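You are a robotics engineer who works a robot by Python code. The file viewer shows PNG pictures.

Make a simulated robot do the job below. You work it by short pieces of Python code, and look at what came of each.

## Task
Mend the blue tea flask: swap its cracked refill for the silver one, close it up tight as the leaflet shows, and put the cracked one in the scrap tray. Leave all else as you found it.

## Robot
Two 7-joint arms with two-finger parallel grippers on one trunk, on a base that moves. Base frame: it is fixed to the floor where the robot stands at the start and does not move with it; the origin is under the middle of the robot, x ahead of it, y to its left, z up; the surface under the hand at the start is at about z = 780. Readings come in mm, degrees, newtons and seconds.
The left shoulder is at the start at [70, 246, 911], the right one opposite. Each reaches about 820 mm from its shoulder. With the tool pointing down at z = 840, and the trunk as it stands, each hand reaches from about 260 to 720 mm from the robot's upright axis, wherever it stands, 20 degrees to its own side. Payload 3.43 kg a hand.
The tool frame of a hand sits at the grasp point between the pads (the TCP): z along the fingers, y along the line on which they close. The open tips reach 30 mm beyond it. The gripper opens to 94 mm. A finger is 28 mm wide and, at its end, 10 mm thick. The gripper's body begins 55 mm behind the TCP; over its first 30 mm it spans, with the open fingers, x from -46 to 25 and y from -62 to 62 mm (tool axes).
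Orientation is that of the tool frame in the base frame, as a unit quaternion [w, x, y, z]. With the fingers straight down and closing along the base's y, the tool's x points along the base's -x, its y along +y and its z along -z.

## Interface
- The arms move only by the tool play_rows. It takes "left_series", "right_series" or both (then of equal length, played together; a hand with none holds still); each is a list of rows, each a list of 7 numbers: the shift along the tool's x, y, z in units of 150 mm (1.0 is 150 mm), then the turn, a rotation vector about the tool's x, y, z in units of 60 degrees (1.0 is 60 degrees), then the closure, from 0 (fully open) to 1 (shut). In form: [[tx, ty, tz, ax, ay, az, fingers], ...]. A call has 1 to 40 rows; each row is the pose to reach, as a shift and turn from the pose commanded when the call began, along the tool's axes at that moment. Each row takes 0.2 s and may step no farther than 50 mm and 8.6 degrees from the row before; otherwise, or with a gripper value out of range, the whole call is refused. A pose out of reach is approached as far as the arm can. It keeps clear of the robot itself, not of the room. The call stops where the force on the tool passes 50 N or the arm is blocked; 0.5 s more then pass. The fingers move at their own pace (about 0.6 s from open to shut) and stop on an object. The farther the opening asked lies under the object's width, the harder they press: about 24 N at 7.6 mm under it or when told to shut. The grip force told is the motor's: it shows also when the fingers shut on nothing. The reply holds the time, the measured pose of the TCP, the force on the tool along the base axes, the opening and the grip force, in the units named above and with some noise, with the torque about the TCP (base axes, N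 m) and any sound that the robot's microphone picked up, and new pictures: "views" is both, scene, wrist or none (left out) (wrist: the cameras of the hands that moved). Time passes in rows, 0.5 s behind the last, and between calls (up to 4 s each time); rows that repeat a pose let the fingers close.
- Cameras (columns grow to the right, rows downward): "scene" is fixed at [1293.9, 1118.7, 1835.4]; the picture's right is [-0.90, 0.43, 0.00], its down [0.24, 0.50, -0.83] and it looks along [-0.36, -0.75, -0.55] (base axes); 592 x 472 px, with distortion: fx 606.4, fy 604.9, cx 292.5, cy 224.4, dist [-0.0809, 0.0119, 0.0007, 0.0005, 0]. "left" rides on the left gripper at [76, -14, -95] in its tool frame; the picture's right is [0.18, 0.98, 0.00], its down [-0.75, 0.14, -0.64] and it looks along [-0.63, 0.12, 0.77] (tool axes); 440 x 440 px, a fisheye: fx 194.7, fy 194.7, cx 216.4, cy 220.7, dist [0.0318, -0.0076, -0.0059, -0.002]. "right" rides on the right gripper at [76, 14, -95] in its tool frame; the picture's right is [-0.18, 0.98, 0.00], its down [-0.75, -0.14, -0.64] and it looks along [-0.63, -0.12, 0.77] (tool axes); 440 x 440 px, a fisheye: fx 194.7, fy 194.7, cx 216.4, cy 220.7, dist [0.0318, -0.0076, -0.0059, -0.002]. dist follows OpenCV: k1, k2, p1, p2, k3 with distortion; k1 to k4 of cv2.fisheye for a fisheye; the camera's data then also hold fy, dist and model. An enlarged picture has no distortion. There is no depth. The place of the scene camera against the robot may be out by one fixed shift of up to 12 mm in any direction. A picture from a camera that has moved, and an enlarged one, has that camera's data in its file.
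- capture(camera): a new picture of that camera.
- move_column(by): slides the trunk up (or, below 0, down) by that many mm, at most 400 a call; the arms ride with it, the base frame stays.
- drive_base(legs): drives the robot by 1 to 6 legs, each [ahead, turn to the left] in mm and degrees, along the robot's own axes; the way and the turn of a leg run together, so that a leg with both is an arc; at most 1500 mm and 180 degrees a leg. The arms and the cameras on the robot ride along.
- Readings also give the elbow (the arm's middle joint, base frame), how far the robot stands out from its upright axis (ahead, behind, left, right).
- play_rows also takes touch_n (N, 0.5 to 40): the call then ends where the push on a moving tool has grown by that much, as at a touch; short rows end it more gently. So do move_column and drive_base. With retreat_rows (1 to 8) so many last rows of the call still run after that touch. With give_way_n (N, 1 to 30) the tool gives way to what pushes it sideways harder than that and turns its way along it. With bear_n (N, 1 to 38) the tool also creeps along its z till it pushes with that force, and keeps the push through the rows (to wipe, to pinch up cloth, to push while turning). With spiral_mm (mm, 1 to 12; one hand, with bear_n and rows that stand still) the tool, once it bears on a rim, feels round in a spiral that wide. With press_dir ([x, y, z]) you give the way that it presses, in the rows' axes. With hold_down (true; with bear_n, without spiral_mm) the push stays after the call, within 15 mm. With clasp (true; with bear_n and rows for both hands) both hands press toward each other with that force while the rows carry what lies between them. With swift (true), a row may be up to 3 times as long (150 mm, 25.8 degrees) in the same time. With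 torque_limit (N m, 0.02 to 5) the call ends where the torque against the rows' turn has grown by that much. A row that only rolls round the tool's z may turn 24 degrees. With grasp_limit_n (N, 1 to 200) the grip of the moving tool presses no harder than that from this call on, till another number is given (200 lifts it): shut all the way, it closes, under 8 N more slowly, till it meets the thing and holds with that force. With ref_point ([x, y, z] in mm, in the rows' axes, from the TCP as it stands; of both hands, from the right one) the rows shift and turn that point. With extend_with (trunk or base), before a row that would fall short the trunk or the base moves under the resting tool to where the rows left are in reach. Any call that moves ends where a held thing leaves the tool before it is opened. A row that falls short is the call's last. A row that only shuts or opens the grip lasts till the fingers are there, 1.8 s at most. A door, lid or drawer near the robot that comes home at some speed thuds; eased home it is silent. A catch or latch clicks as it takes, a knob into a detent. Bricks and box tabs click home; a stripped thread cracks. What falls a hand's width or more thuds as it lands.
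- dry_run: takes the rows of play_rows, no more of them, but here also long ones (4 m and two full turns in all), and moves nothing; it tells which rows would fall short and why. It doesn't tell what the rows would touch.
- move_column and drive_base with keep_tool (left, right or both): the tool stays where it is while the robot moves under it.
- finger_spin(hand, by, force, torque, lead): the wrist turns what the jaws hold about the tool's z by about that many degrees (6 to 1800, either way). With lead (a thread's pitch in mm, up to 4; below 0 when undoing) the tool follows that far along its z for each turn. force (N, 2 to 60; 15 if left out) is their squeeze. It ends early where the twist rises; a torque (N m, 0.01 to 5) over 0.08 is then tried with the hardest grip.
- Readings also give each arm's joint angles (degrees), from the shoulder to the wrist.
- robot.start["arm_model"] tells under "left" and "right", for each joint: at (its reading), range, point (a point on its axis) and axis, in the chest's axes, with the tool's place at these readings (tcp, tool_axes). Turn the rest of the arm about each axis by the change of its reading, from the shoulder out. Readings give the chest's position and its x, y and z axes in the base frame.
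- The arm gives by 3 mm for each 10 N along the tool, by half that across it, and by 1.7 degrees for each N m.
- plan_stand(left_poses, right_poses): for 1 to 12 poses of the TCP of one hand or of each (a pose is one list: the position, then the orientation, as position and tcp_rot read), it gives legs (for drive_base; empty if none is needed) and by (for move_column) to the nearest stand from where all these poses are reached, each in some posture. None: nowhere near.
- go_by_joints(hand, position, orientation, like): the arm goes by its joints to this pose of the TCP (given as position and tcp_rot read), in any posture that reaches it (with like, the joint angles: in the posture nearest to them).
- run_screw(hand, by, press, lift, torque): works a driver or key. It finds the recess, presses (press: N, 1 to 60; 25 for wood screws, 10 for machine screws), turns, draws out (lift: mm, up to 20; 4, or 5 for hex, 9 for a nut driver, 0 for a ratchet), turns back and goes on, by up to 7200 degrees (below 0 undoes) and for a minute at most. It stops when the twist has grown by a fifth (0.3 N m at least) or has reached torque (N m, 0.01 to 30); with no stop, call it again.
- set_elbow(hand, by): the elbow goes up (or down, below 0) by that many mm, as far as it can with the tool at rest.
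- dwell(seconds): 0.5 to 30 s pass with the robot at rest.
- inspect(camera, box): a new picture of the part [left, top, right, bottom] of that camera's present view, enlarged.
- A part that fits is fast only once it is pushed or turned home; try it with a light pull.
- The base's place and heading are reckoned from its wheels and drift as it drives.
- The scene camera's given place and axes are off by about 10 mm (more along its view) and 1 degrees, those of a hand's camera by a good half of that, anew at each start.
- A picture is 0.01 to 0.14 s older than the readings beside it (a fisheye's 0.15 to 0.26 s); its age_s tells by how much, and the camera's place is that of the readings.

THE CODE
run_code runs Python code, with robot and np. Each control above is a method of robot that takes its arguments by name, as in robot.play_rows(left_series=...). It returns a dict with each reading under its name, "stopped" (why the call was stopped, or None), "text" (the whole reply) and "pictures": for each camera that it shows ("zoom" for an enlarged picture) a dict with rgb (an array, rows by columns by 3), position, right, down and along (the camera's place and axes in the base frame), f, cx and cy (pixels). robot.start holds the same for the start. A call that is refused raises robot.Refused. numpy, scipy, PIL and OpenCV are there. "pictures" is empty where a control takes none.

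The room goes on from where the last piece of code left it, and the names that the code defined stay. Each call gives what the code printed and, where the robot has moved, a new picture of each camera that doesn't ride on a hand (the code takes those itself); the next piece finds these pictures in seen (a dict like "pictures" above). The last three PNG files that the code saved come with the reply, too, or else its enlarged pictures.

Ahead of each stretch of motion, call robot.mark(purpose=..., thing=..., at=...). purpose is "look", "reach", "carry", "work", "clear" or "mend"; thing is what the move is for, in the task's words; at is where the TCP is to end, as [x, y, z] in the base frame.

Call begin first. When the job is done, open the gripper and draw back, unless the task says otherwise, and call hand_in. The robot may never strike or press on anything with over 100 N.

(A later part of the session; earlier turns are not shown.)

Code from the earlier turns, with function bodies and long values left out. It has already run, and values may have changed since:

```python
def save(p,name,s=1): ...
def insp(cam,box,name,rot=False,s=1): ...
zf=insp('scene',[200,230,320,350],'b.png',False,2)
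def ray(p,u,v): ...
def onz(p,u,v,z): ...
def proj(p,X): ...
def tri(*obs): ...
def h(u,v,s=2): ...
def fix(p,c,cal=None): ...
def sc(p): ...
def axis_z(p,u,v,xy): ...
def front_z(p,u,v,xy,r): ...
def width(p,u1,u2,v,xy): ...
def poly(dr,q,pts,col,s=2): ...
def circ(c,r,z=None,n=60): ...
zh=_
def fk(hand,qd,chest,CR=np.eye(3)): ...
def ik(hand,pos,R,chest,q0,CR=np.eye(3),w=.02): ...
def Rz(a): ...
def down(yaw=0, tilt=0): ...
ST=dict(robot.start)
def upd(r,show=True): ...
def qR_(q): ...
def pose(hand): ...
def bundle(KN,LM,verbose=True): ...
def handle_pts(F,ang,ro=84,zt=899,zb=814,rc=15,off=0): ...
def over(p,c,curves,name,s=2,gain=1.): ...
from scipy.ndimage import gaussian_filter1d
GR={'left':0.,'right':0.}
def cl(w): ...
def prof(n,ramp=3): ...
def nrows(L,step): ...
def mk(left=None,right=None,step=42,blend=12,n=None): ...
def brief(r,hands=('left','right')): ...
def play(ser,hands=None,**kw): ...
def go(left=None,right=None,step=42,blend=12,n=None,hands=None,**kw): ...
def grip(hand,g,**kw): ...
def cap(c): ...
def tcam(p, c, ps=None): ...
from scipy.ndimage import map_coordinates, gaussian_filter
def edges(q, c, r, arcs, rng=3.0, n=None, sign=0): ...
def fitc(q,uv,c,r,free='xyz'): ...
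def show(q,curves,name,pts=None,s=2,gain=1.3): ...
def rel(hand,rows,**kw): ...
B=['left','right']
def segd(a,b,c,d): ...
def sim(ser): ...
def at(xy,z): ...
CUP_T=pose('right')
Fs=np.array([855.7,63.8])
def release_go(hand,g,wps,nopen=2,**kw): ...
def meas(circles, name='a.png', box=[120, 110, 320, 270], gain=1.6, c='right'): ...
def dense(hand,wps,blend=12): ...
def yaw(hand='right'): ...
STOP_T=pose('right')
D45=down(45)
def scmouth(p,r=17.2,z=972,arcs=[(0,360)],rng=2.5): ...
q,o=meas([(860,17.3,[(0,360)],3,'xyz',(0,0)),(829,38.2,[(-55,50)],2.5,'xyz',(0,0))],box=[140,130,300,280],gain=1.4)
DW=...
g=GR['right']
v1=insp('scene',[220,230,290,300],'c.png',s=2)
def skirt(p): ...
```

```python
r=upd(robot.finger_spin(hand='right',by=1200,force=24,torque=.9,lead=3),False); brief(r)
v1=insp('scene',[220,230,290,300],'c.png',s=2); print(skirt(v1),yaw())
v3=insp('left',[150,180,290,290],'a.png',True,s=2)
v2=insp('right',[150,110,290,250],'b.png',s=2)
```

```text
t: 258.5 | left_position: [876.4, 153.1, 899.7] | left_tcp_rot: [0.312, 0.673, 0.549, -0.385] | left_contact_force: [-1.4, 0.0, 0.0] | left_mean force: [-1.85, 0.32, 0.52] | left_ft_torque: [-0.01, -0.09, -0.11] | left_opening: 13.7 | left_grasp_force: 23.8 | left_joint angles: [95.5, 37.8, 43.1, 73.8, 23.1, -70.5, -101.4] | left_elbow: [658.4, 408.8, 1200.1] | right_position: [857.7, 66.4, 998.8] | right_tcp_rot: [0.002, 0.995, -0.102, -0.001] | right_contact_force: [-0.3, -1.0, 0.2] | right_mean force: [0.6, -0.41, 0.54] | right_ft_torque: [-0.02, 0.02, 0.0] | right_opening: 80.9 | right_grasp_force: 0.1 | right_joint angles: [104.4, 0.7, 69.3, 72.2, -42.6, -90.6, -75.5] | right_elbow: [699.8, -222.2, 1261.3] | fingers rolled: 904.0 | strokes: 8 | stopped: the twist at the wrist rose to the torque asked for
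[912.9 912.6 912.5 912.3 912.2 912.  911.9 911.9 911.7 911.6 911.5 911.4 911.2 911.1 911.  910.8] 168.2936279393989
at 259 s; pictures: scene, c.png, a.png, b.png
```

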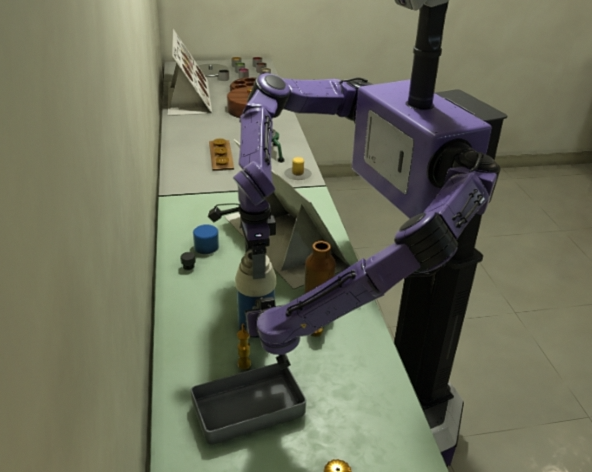

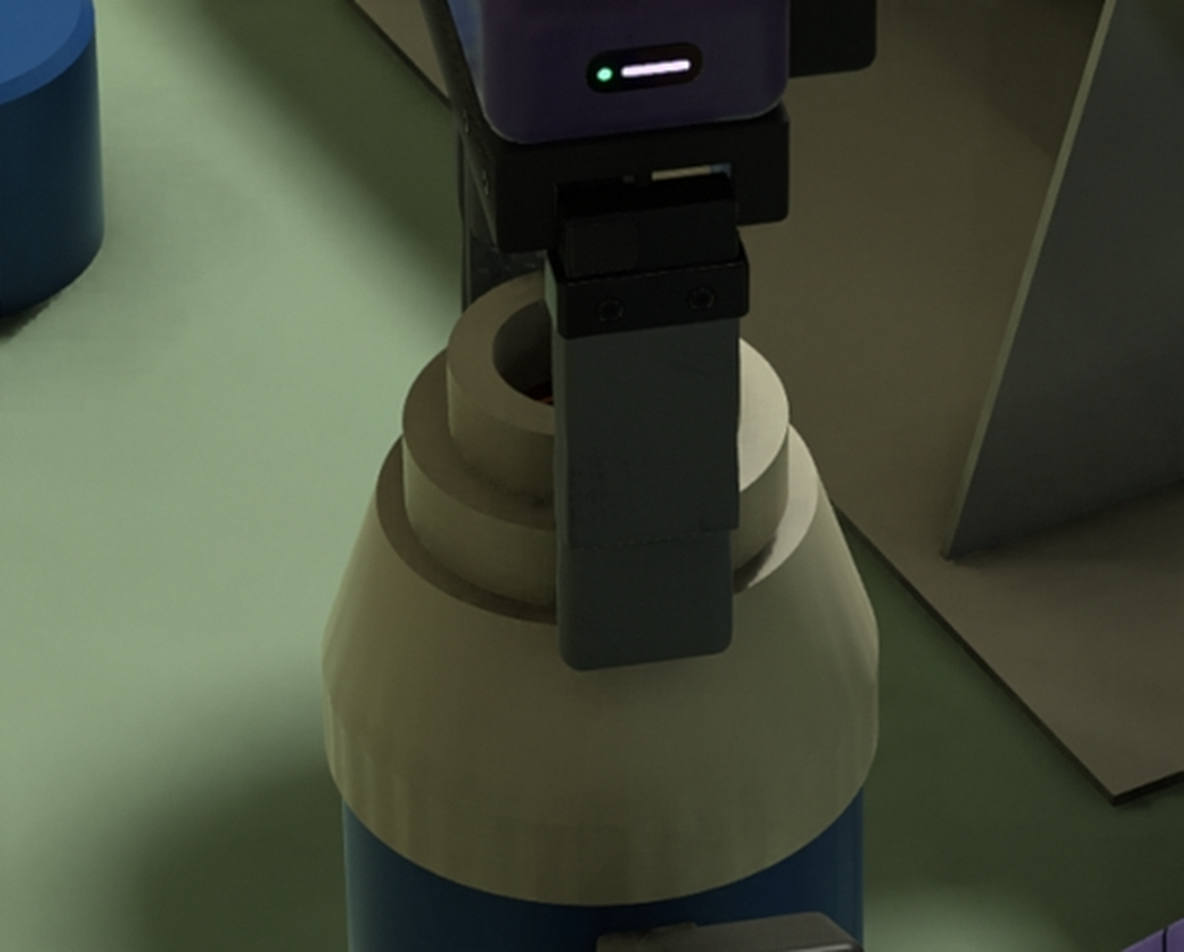

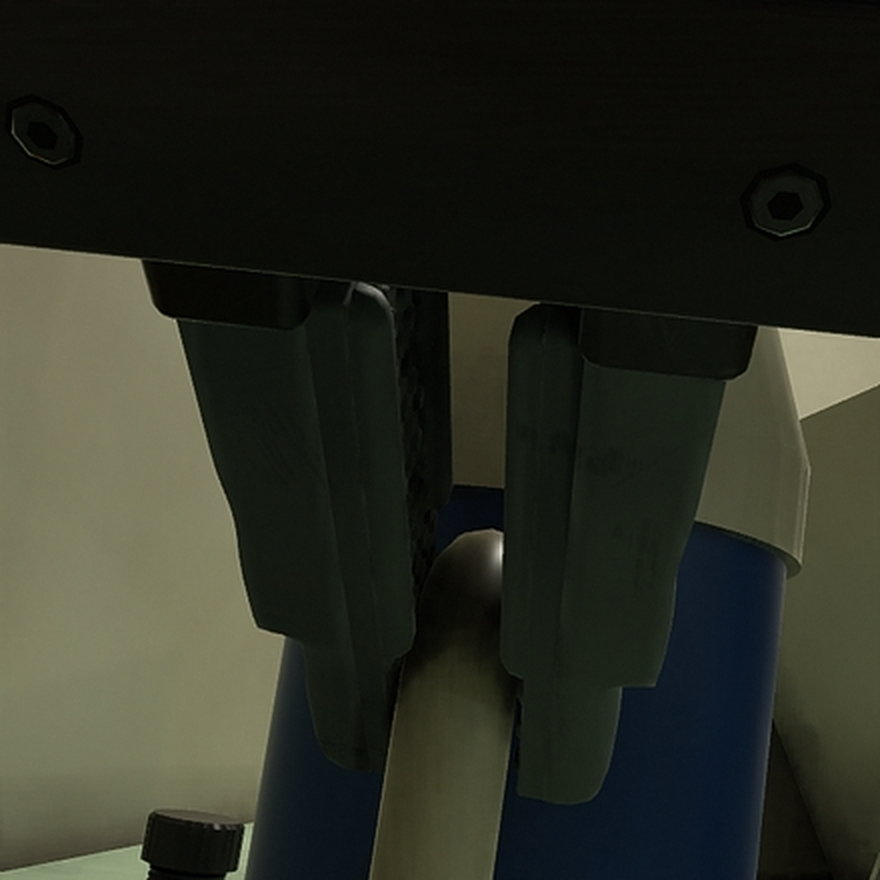

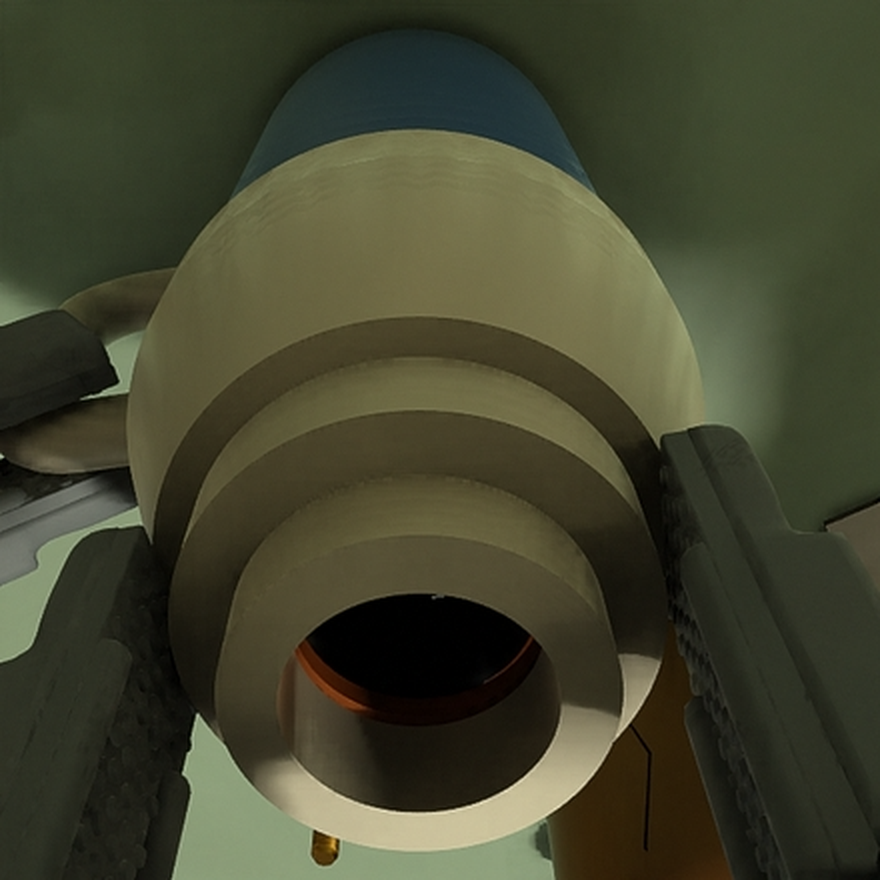

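```python
GR['right']=cl(81)
q,o=meas([(994.5,17.3,[(0,360)],3,'xyz',(-2,0)),(963.5,38.2,[(-55,55)],2.5,'xyz',(-2,0))],box=[140,130,300,280],gain=1.4)
robot.mark(purpose='reach',thing='stopper of the flask',at=STOP_T[0].tolist())
p=pose('right')[0]
r=go(right=[(at(p,1045),down(166),None),(at([880,-60],1040),down(135),cl(58)),(at(STOP_T[0],910),down(90),None),(at(STOP_T[0],856),None,None)],blend=14)
q,o=meas([(813,21,[(0,360)],4,'xyz',(0,0))],box=[140,130,300,280],gain=1.6)
v1=insp('scene',[220,230,290,300],'b.png',s=2); print(scmouth(v1,17.3,994.2,[(0,360)],3))
```

```text
tool [-3.1 -0.3  4.  17.3] err 0.04 118 world [854.7  67.3 994.8]
tool [-4.3 -0.5 35.7 38.2] err 0.01 37 world [853.5  67.7 963.1]
t: 261.8 | right_position: [934.2, -235.7, 854.0] | right_tcp_rot: [0.002, -0.706, 0.708, 0.0] | right_contact_force: [0.2, -0.2, 0.1] | right_ft_torque: [0.02, 0.0, -0.02] | right_opening: 58.6 | right_grasp_force: 0.1 | right_joint angles: [98.1, 29.5, 48.0, 71.5, -49.8, -67.0, -39.1] | right_elbow: [680.2, -369.5, 1217.8] | right joints allow a turn about the tool's z of: [260.0, -140.0]
tool [-1.6 -2.5 44.7 21. ] err 0.17 110 world [ 936.8 -233.9  809.3]
(array([855.1,  64.2, 994.2,  17.3]), 0.09)
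at 262 s; pictures: scene, a.png, b.png
```

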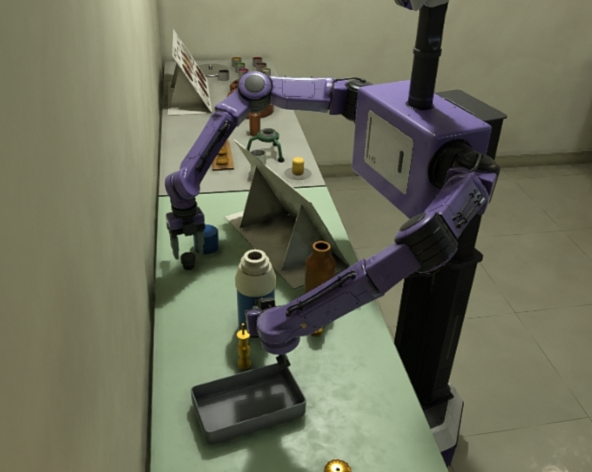

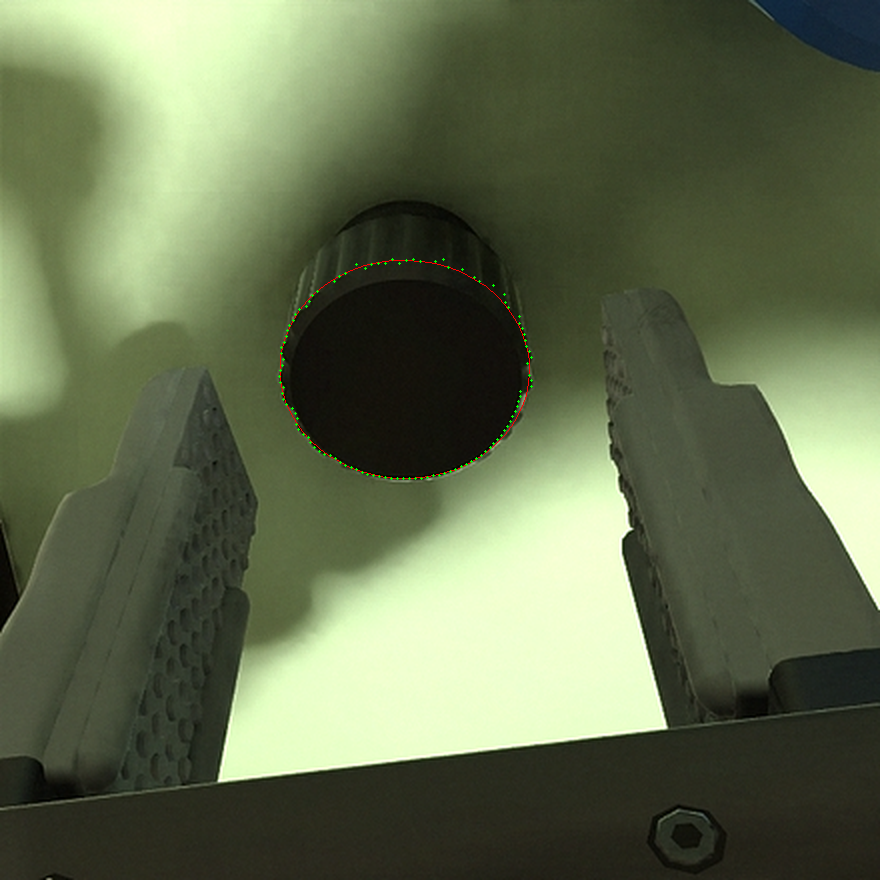

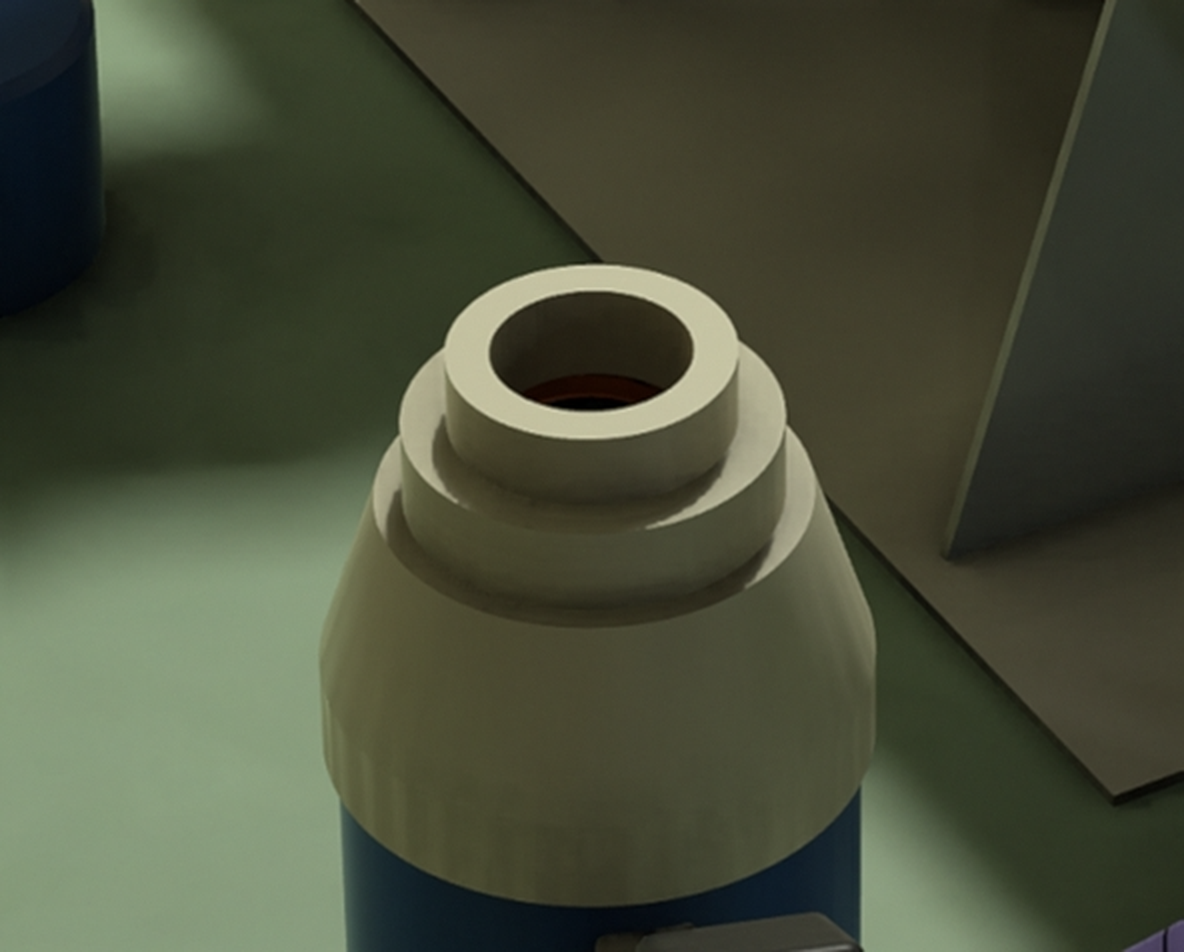

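```python
g=cl(56); F=np.array([856.9,65.3]); Fs=np.array([855.1,64.2])
r=rel('right',[[-.5,-1,6,0,0,0,g],[-1,-1.8,16,0,0,0,g],[-1,-1.8,23,0,0,0,g],[-1,-1.8,23,0,0,0,cl(46)]])
r=grip('right',cl(28))
q,o=meas([(813,21,[(-50,50),(120,240)],3,'xyz',(0,0))],box=[140,130,300,280],gain=1.8); STT=o[0]
if 38<ST['right_opening']<44:
    T=F-(DW@np.r_[STT[:2],0])[:2]
    robot.mark(purpose='carry',thing='stopper of the flask',at=at(T,1038).tolist())
    p=pose('right')[0]; STOP_P=p
    r=go(right=[(at(p,900),down(93),None),(at([875,-50],1062),down(165),None),(at(T,1078),DW,None),(at(T,1057),None,None)],blend=12,step=36)
    v1=insp('scene',[220,220,290,290],'c.png',s=2)
    q,o2=meas([(980,33.2,[(-75,75)],2,'xyz',(0,0)),(963,38.2,[(-65,65)],2,'xyz',(0,0))],name='b.png',box=[150,120,290,260],gain=1.4)
```

```text
t: 263.3 | right_position: [937.6, -235.3, 833.0] | right_tcp_rot: [0.001, -0.706, 0.708, 0.001] | right_contact_force: [-0.3, 0.0, -0.1] | right_ft_torque: [-0.01, -0.01, 0.02] | right_opening: 45.5 | right_grasp_force: 0.1 | right_joint angles: [95.0, 27.7, 47.7, 68.2, -50.0, -65.0, -40.7] | right_elbow: [683.7, -358.9, 1202.3] | right joints allow a turn about the tool's z of: [260.0, -140.0]
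t: 263.9 | right_position: [937.6, -235.3, 832.9] | right_tcp_rot: [0.001, -0.706, 0.708, 0.001] | right_contact_force: [-0.3, 0.3, -0.5] | right_mean force: [0.02, -0.2, 0.04] | right_ft_torque: [0.0, 0.02, -0.01] | right_opening: 40.1 | right_grasp_force: 23.6 | right_joint angles: [95.0, 27.7, 47.7, 68.2, -50.0, -65.0, -40.7] | right_elbow: [683.7, -358.9, 1202.3] | right joints allow a turn about the tool's z of: [260.0, -140.0]
tool [-0.4 -0.9 19.1 21. ] err 0.18 69 world [ 938.5 -234.8  813.8]
t: 268.4 | right_position: [857.4, 65.8, 1054.8] | right_tcp_rot: [-0.002, 0.985, 0.173, 0.003] | right_contact_force: [0.1, -0.7, -0.1] | right_ft_torque: [0.01, -0.01, 0.0] | right_opening: 40.1 | right_grasp_force: 23.9 | right_joint angles: [106.9, 2.4, 75.9, 71.9, -39.1, -99.5, -103.5] | right_elbow: [693.8, -228.3, 1276.2] | right joints allow a turn about the tool's z of: [200.0, -100.0]
tool [-1.  -0.6 78.3 33.2] err 0.05 48 world [856.7  66.4 976.5]
tool [-1.5 -0.7 95.8 38.2] err 0.01 44 world [856.3  66.4 959. ]
at 268 s; pictures: scene, a.png, c.png, b.png
```

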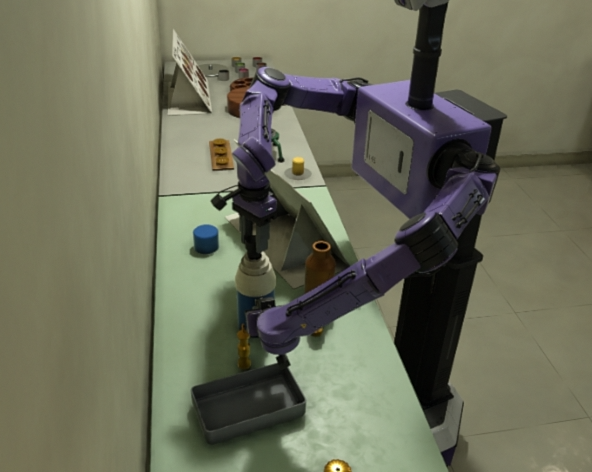

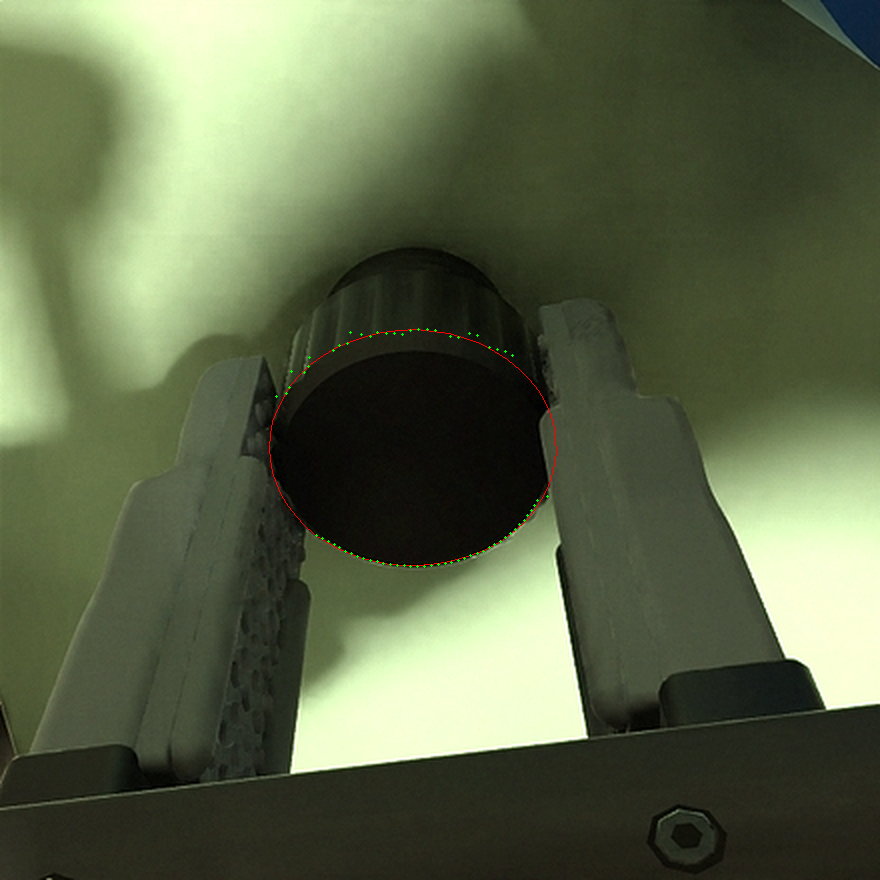

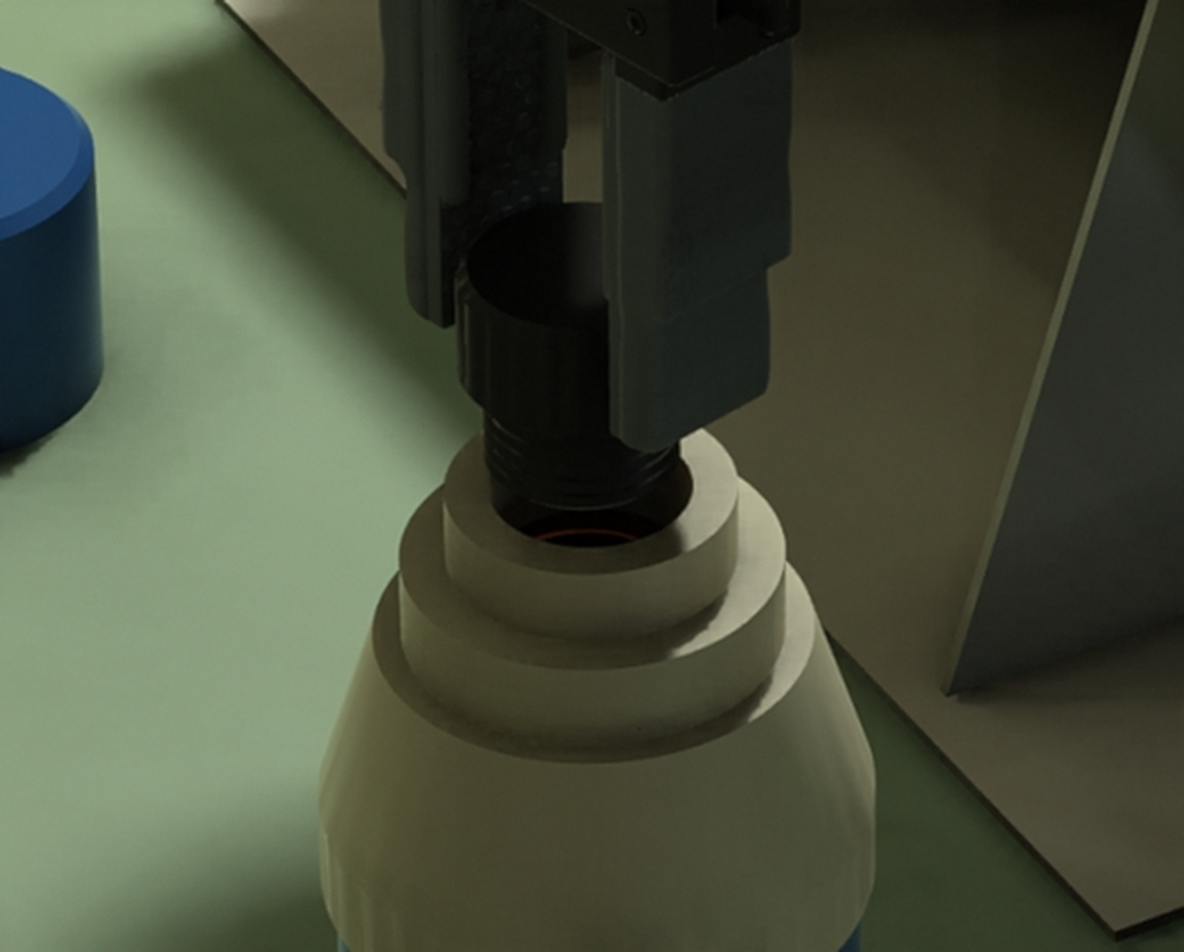

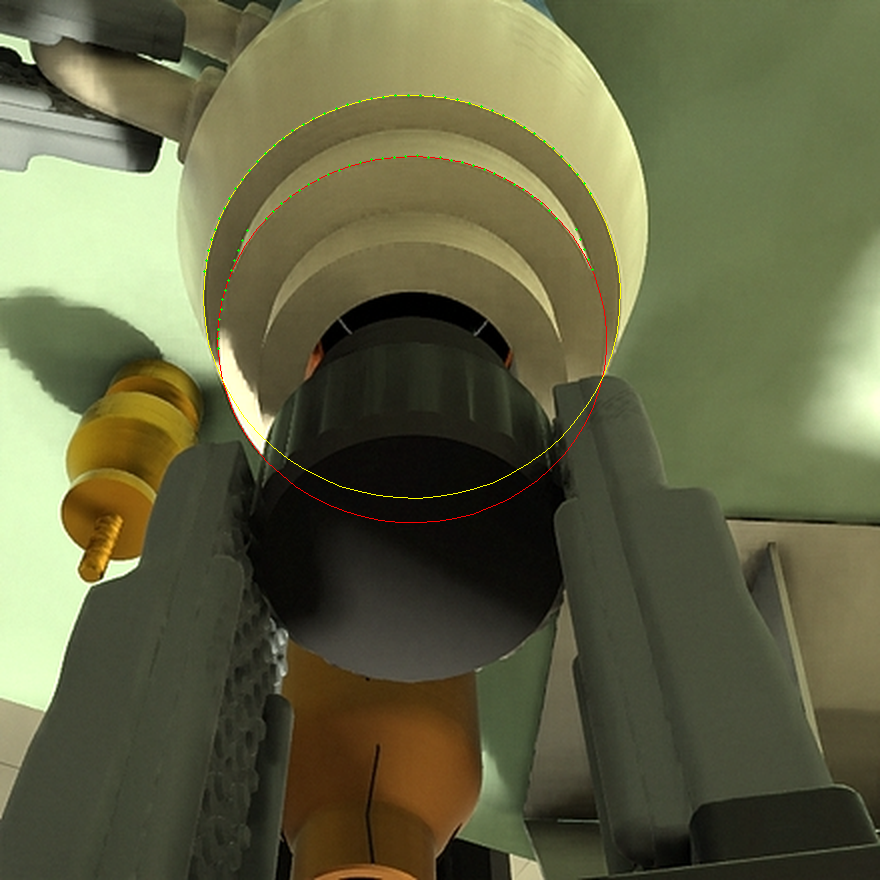

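```python
g=GR['right']
r=rel('right',[[-.7,-.3,z,0,0,0,g] for z in [1.5,3.5,6,8,10,12,14,16,18,20,22]],touch_n=3,hands=B)
v1=insp('scene',[220,230,290,300],'c.png',s=2)
q,o2=meas([(980,33.2,[(-70,70)],2,'xyz',(0,0)),(963,38.2,[(-60,60)],2,'xyz',(0,0))],name='b.png',box=[150,120,290,260],gain=1.4)
```

```text
t: 271.1 | left_position: [876.1, 153.4, 899.4] | left_tcp_rot: [0.314, 0.674, 0.547, -0.385] | left_contact_force: [-1.2, 0.1, 0.2] | left_ft_torque: [0.0, 0.03, -0.03] | left_opening: 13.6 | left_grasp_force: 23.9 | left_joint angles: [95.5, 37.9, 43.2, 73.9, 23.2, -70.6, -101.6] | left_elbow: [659.7, 410.3, 1202.4] | right_position: [855.4, 64.4, 1038.9] | right_tcp_rot: [-0.001, 0.985, 0.173, 0.001] | right_contact_force: [-0.6, 1.1, 0.1] | right_ft_torque: [-0.03, 0.01, -0.03] | right_opening: 40.1 | right_grasp_force: 23.9 | right_joint angles: [105.4, 2.6, 75.1, 73.1, -41.2, -97.6, -103.5] | right_elbow: [697.8, -232.2, 1267.8] | right joints allow a turn about the tool's z of: [200.0, -100.0] | stopped in row 11 (right hand): the force on the tool changed by as much as was asked; the commanded pose now lies on the row's line, as far along as the tool got
tool [ 0.5 -0.5 58.3 33.2] err 0.04 44 world [855.8  65.1 980.6]
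tool [ 0.2 -0.5 75.4 38.2] err 0.01 40 world [855.5  65.2 963.5]
at 271 s; pictures: scene, c.png, b.png
```

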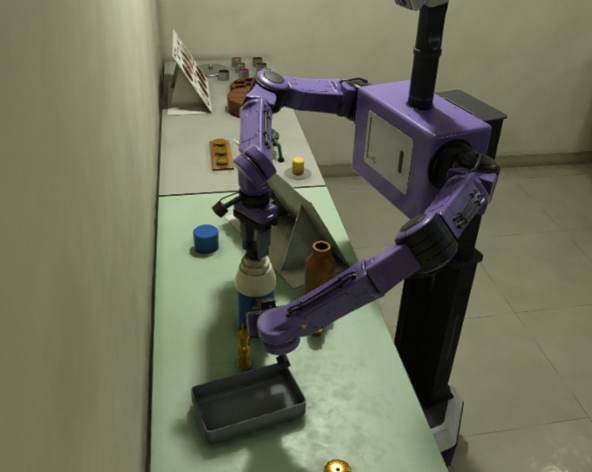

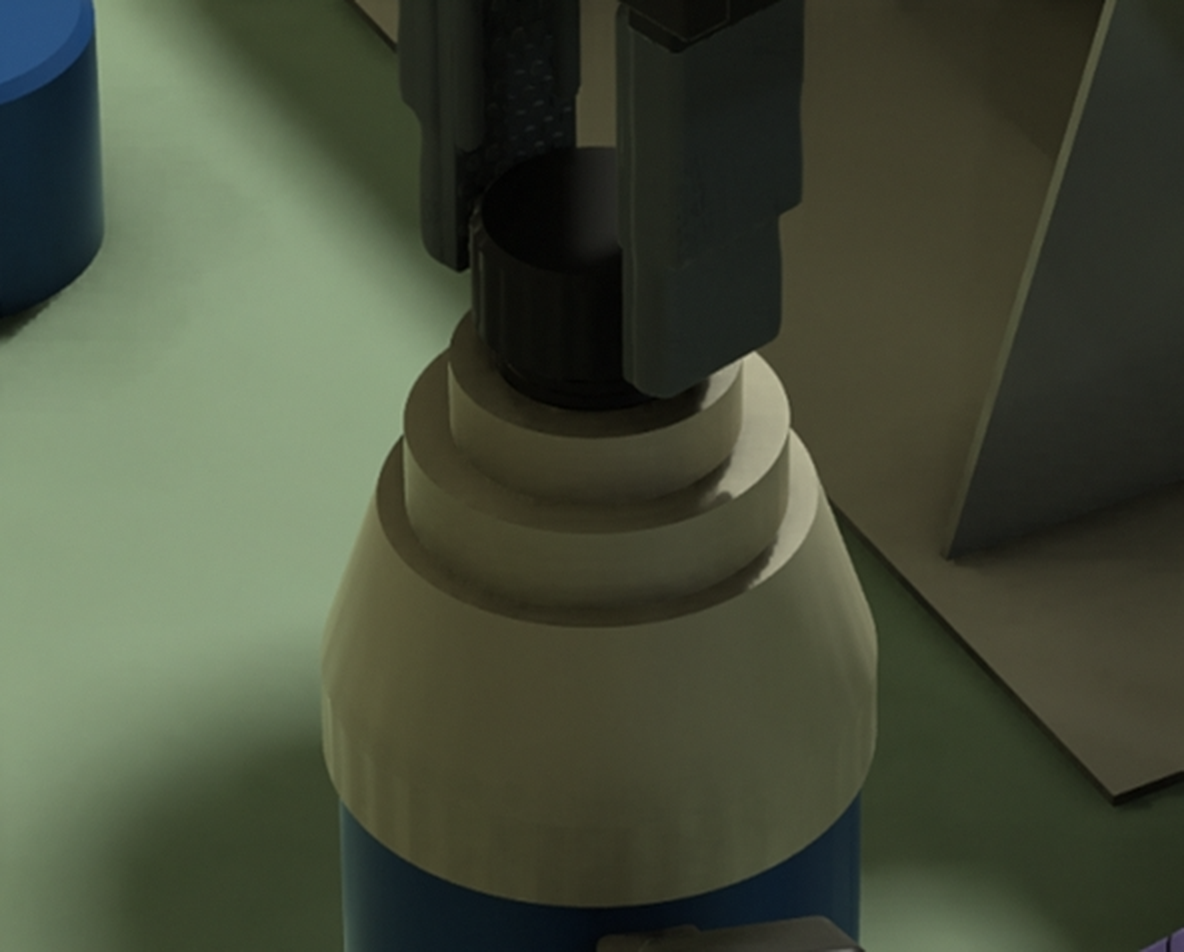

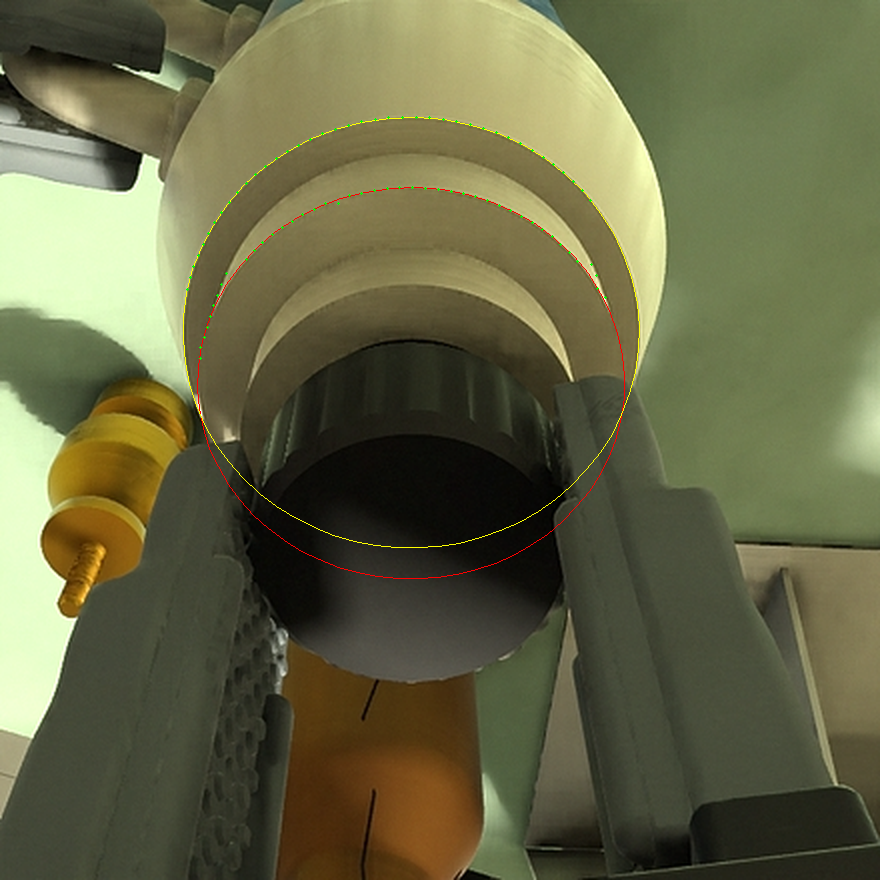

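```python
robot.mark(purpose='work',thing='stopper of the flask',at=[856,65,1030])
z0=pose('right')[0][2]
r=rel('right',[[.6*a/200,-.7*a/200,0,0,0,a,g] for a in [8,22,40,60,80,100,120,140,160,178,192,200]],bear_n=4,torque_limit=.3,hands=B)
v0=insp('scene',[220,230,290,300],'a.png',s=2)
if not r['stopped'] and abs(ST['right_ft_torque'][2])<.15:
    r=upd(robot.finger_spin(hand='right',by=1000,force=24,torque=.6,lead=3),False); brief(r)
v1=insp('scene',[220,230,290,300],'c.png',s=2); print(skirt(v1),yaw())
v2=insp('right',[150,120,290,260],'b.png',s=2)
```

```text
t: 274.1 | left_position: [875.8, 153.0, 899.7] | left_tcp_rot: [0.314, 0.675, 0.546, -0.385] | left_contact_force: [-1.6, -2.2, 0.8] | left_ft_torque: [-0.01, -0.11, -0.09] | left_opening: 13.6 | left_grasp_force: 23.9 | left_joint angles: [95.7, 37.9, 43.1, 74.0, 23.0, -70.6, -101.6] | left_elbow: [658.9, 408.5, 1202.0] | right_position: [855.9, 64.2, 1035.4] | right_tcp_rot: [0.002, 0.003, 1.0, 0.001] | right_contact_force: [2.8, 2.8, 3.7] | right_ft_torque: [-0.04, 0.11, 0.02] | right_opening: 40.1 | right_grasp_force: 24.2 | right_joint angles: [133.3, -17.5, 34.7, 72.9, 3.2, -70.9, 63.9] | right_elbow: [630.5, -142.6, 1367.9] | right joints allow a turn about the tool's z of: [0.0, -300.0]
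t: 323.6 | left_position: [876.1, 153.3, 899.4] | left_tcp_rot: [0.314, 0.675, 0.546, -0.385] | left_contact_force: [-1.3, -0.3, 0.0] | left_mean force: [-1.95, -0.33, -0.09] | left_ft_torque: [-0.01, -0.05, -0.12] | left_opening: 13.6 | left_grasp_force: 23.9 | left_joint angles: [95.6, 37.9, 43.1, 74.0, 23.1, -70.6, -101.6] | left_elbow: [661.8, 410.3, 1197.9] | right_position: [856.2, 65.5, 1028.2] | right_tcp_rot: [0.001, 0.933, 0.361, 0.001] | right_contact_force: [-0.1, 0.6, 0.0] | right_mean force: [0.1, 0.14, 0.07] | right_ft_torque: [-0.03, 0.04, 0.01] | right_opening: 61.3 | right_grasp_force: 0.2 | right_joint angles: [97.4, 3.5, 83.9, 72.6, -48.3, -105.1, -120.9] | right_elbow: [705.1, -230.2, 1231.7] | fingers rolled: 880.0 | strokes: 8 | stopped: the twist at the wrist rose to the torque asked for
[912.4 912.3 912.1 912.  912.  911.8 911.7 911.7 911.7 911.5 911.4 911.3 911.2 911.1 911.  910.8] 222.30537509091388
at 324 s; pictures: scene, a.png, c.png, b.png
```

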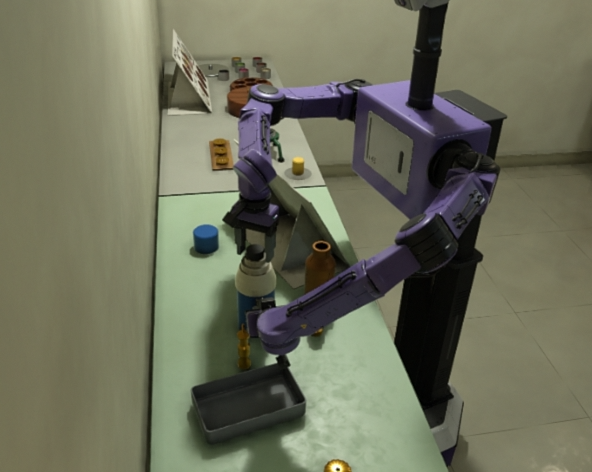

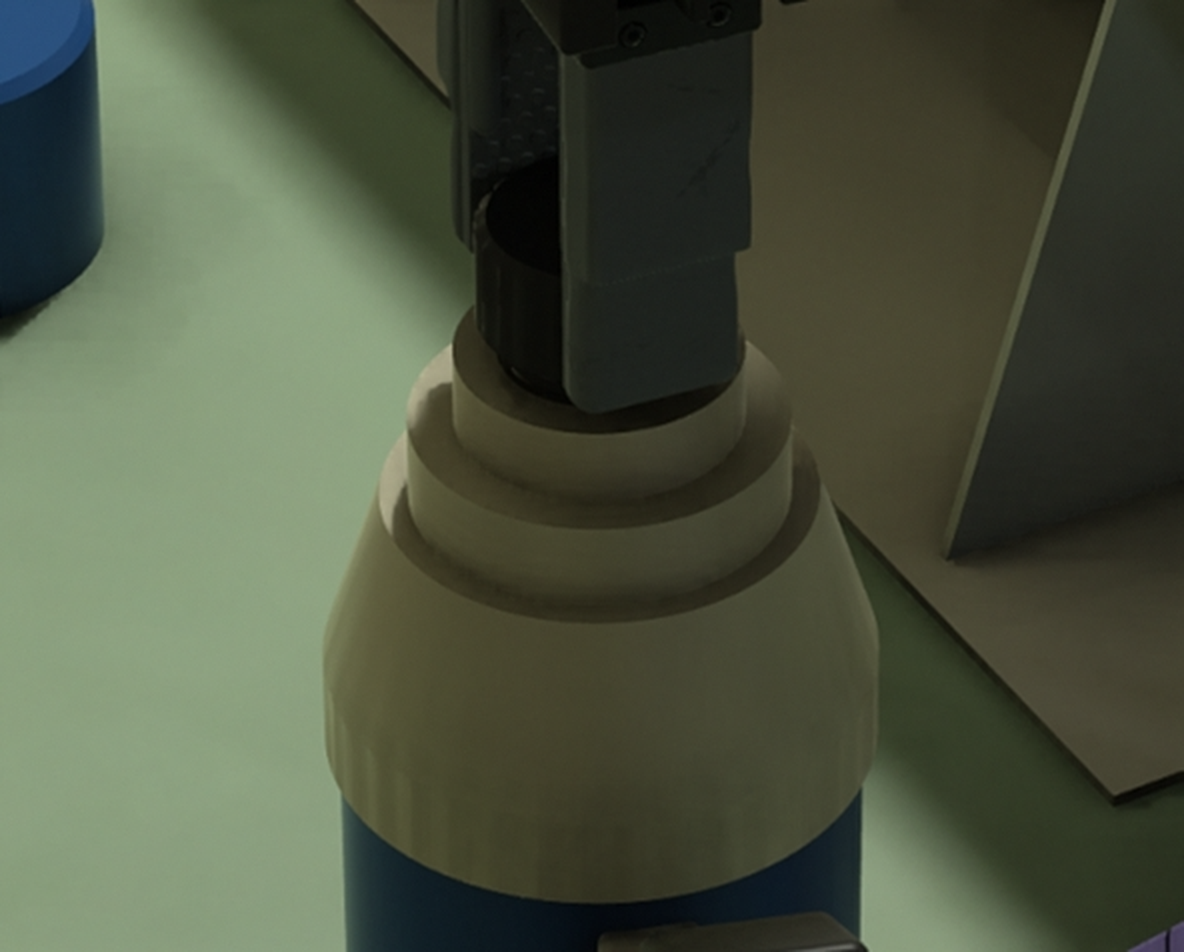

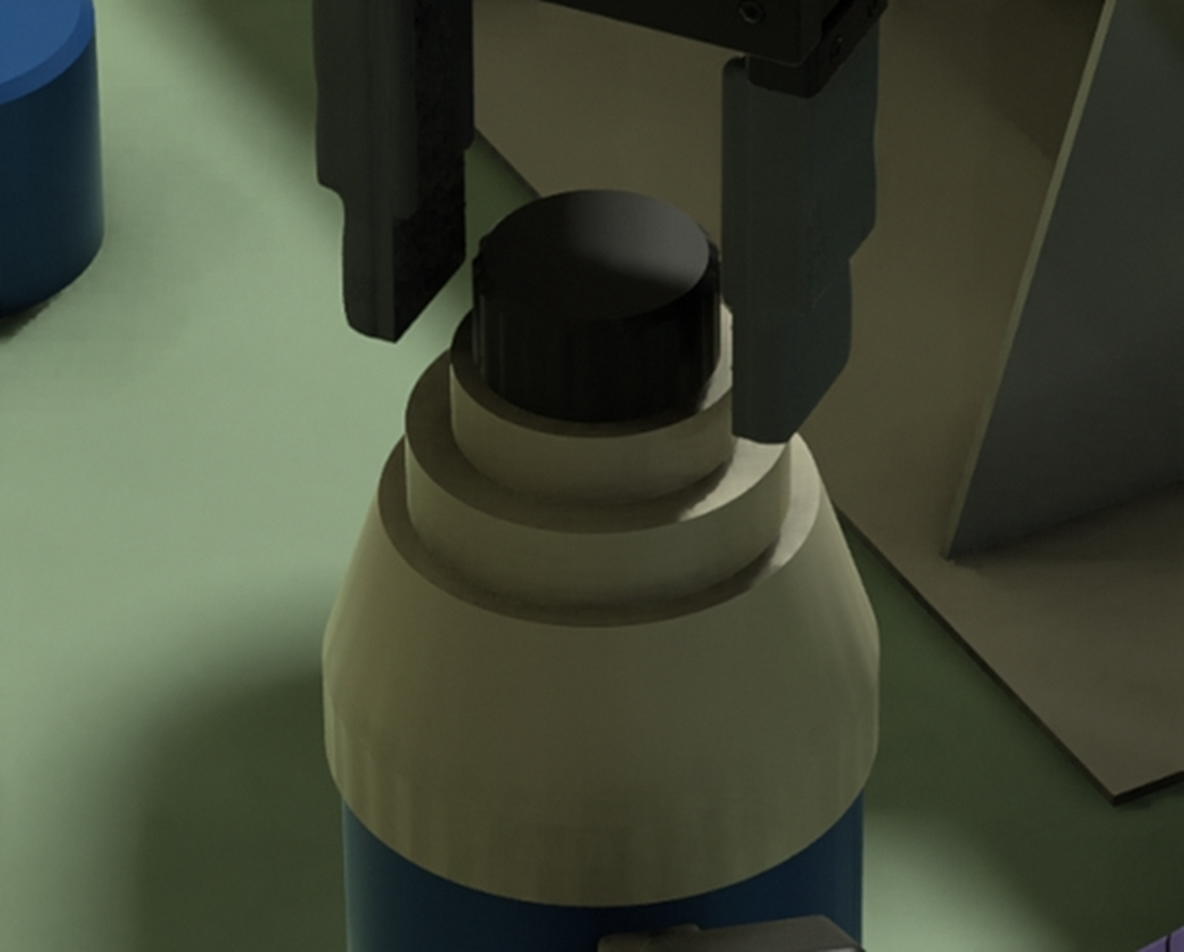

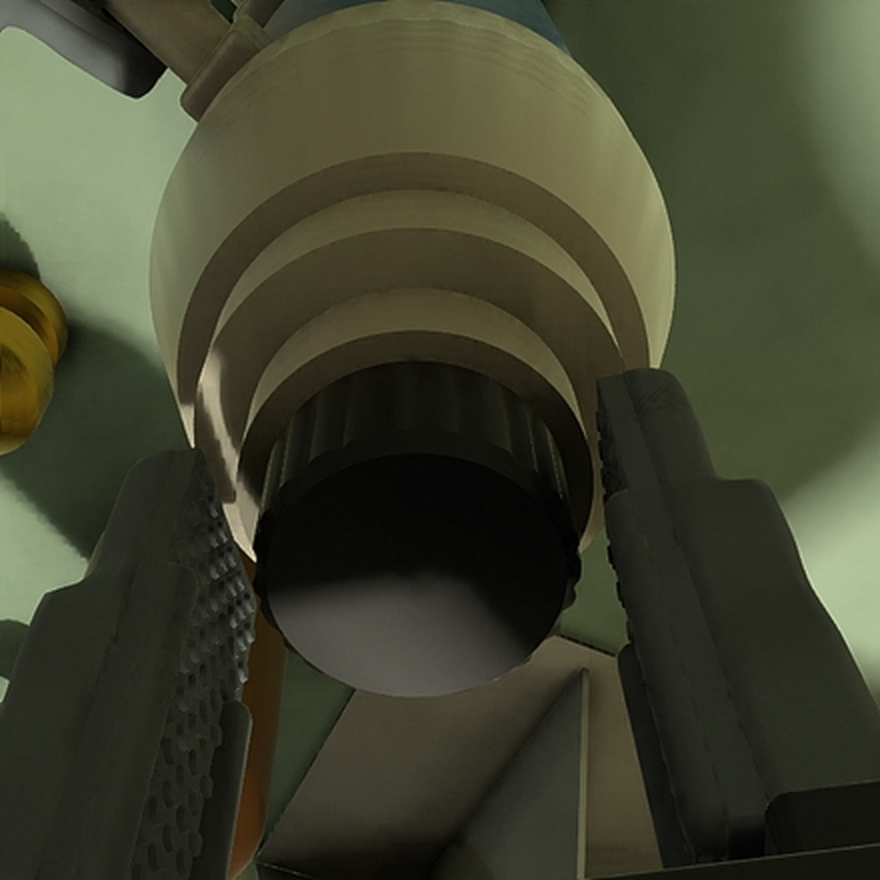

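```python
GR['right']=cl(61)
q,o2=meas([(980,33.2,[(-60,60)],2,'xyz',(0,0)),(963,38.2,[(-55,55)],2,'xyz',(0,0))],name='b.png',box=[150,120,290,260],gain=1.4)
p=pose('right')[0]
for ye in (90,60):
    ser=mk(right=[(at(p,1065),down(216),cl(66)),(at([865,-110],1060),down(145),0),(at(CUP_T[0],930),down(ye+6),None),(at(CUP_T[0],878),down(ye),None)],blend=14)
    sim(ser)
    sim(mk(right=[(at(p,1065),down(216),cl(66)),(at([865,-110],1060),down(145),0),(at(CUP_T[0],930),down(ye+6),None),(at(CUP_T[0],824),down(ye),None)],blend=14))
```

```text
tool [-1.7 -0.5 48.8 33.2] err 0.03 39 world [854.7  64.7 979.4]
tool [-1.9 -0.6 65.5 38.2] err 0.01 37 world [854.6  64.6 962.7]
right 19 forearm-leaflet 108.0 cam 162.0 err 0.0 q [104.   53.5  50.6  95.1 -63.3 -72.4 -33.2] elbow [ 603.9 -463.5 1224.5]
every row is in reach
right 21 forearm-leaflet 79.0 cam 164.0 err 0.0 q [ 96.6  50.1  50.3  90.1 -67.2 -65.  -35.7] elbow [ 618.4 -452.  1201.4]
every row is in reach
right 23 forearm-leaflet 115.0 cam 118.0 err 0.0 q [108.3  51.1  44.4  95.1 -61.  -68.6  -5. ] elbow [ 609.  -456.7 1238.7]
every row is in reach
right 24 forearm-leaflet 87.0 cam 120.0 err 0.0 q [100.5  47.8  44.4  90.1 -64.7 -61.4  -7.3] elbow [ 624.7 -445.  1214. ]
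every row is in reach
at 324 s; pictures: scene, b.png
```

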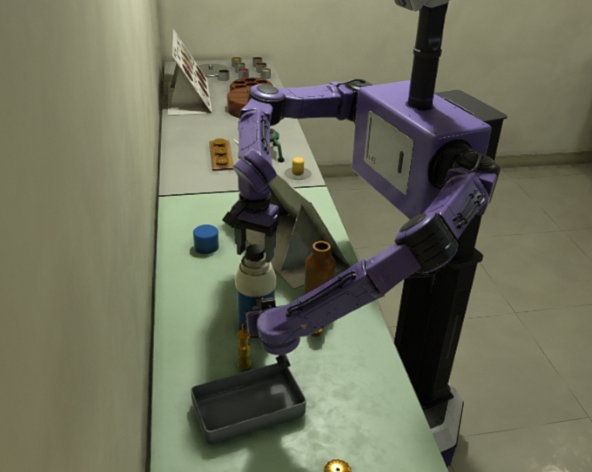

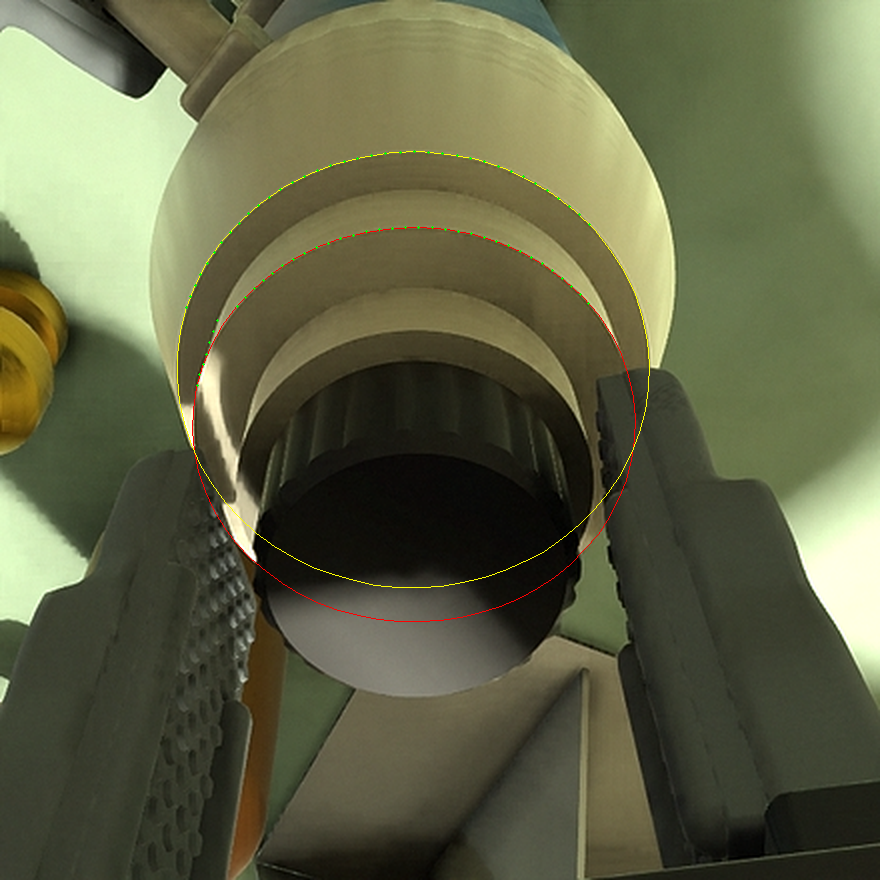

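```python
robot.mark(purpose='reach',thing='cup of the flask',at=at(CUP_T[0],826).tolist())
r=go(right=[(at(p,1065),down(216),cl(66)),(at([865,-110],1060),down(140),0),(at(CUP_T[0],930),down(51),None),(at(CUP_T[0],878),D45,None)],blend=14)
q,o=meas([(830,37.5,[(-45,45),(110,250)],4,'xyz',(0,0))],box=[130,120,310,280],gain=1.6)
v1=insp('scene',[220,230,290,300],'c.png',s=2); closedRef=v1
v0=insp('scene',[170,60,330,260],'b.png',s=2)
```

```text
t: 329.1 | right_position: [859.5, -308.3, 878.1] | right_tcp_rot: [0.0, -0.385, 0.923, 0.001] | right_contact_force: [1.1, 0.0, 0.0] | right_ft_torque: [-0.02, 0.0, 0.0] | right_opening: 92.2 | right_grasp_force: 0.1 | right_joint angles: [110.3, 49.3, 41.1, 94.9, -59.2, -66.2, 8.5] | right_elbow: [612.7, -451.6, 1247.9] | right joints allow a turn about the tool's z of: [240.0, -190.0]
tool [-1.  -2.8 52.9 37.5] err 0.13 71 world [ 862.2 -309.4  825.2]
at 329 s; pictures: scene, a.png, c.png, b.png
```

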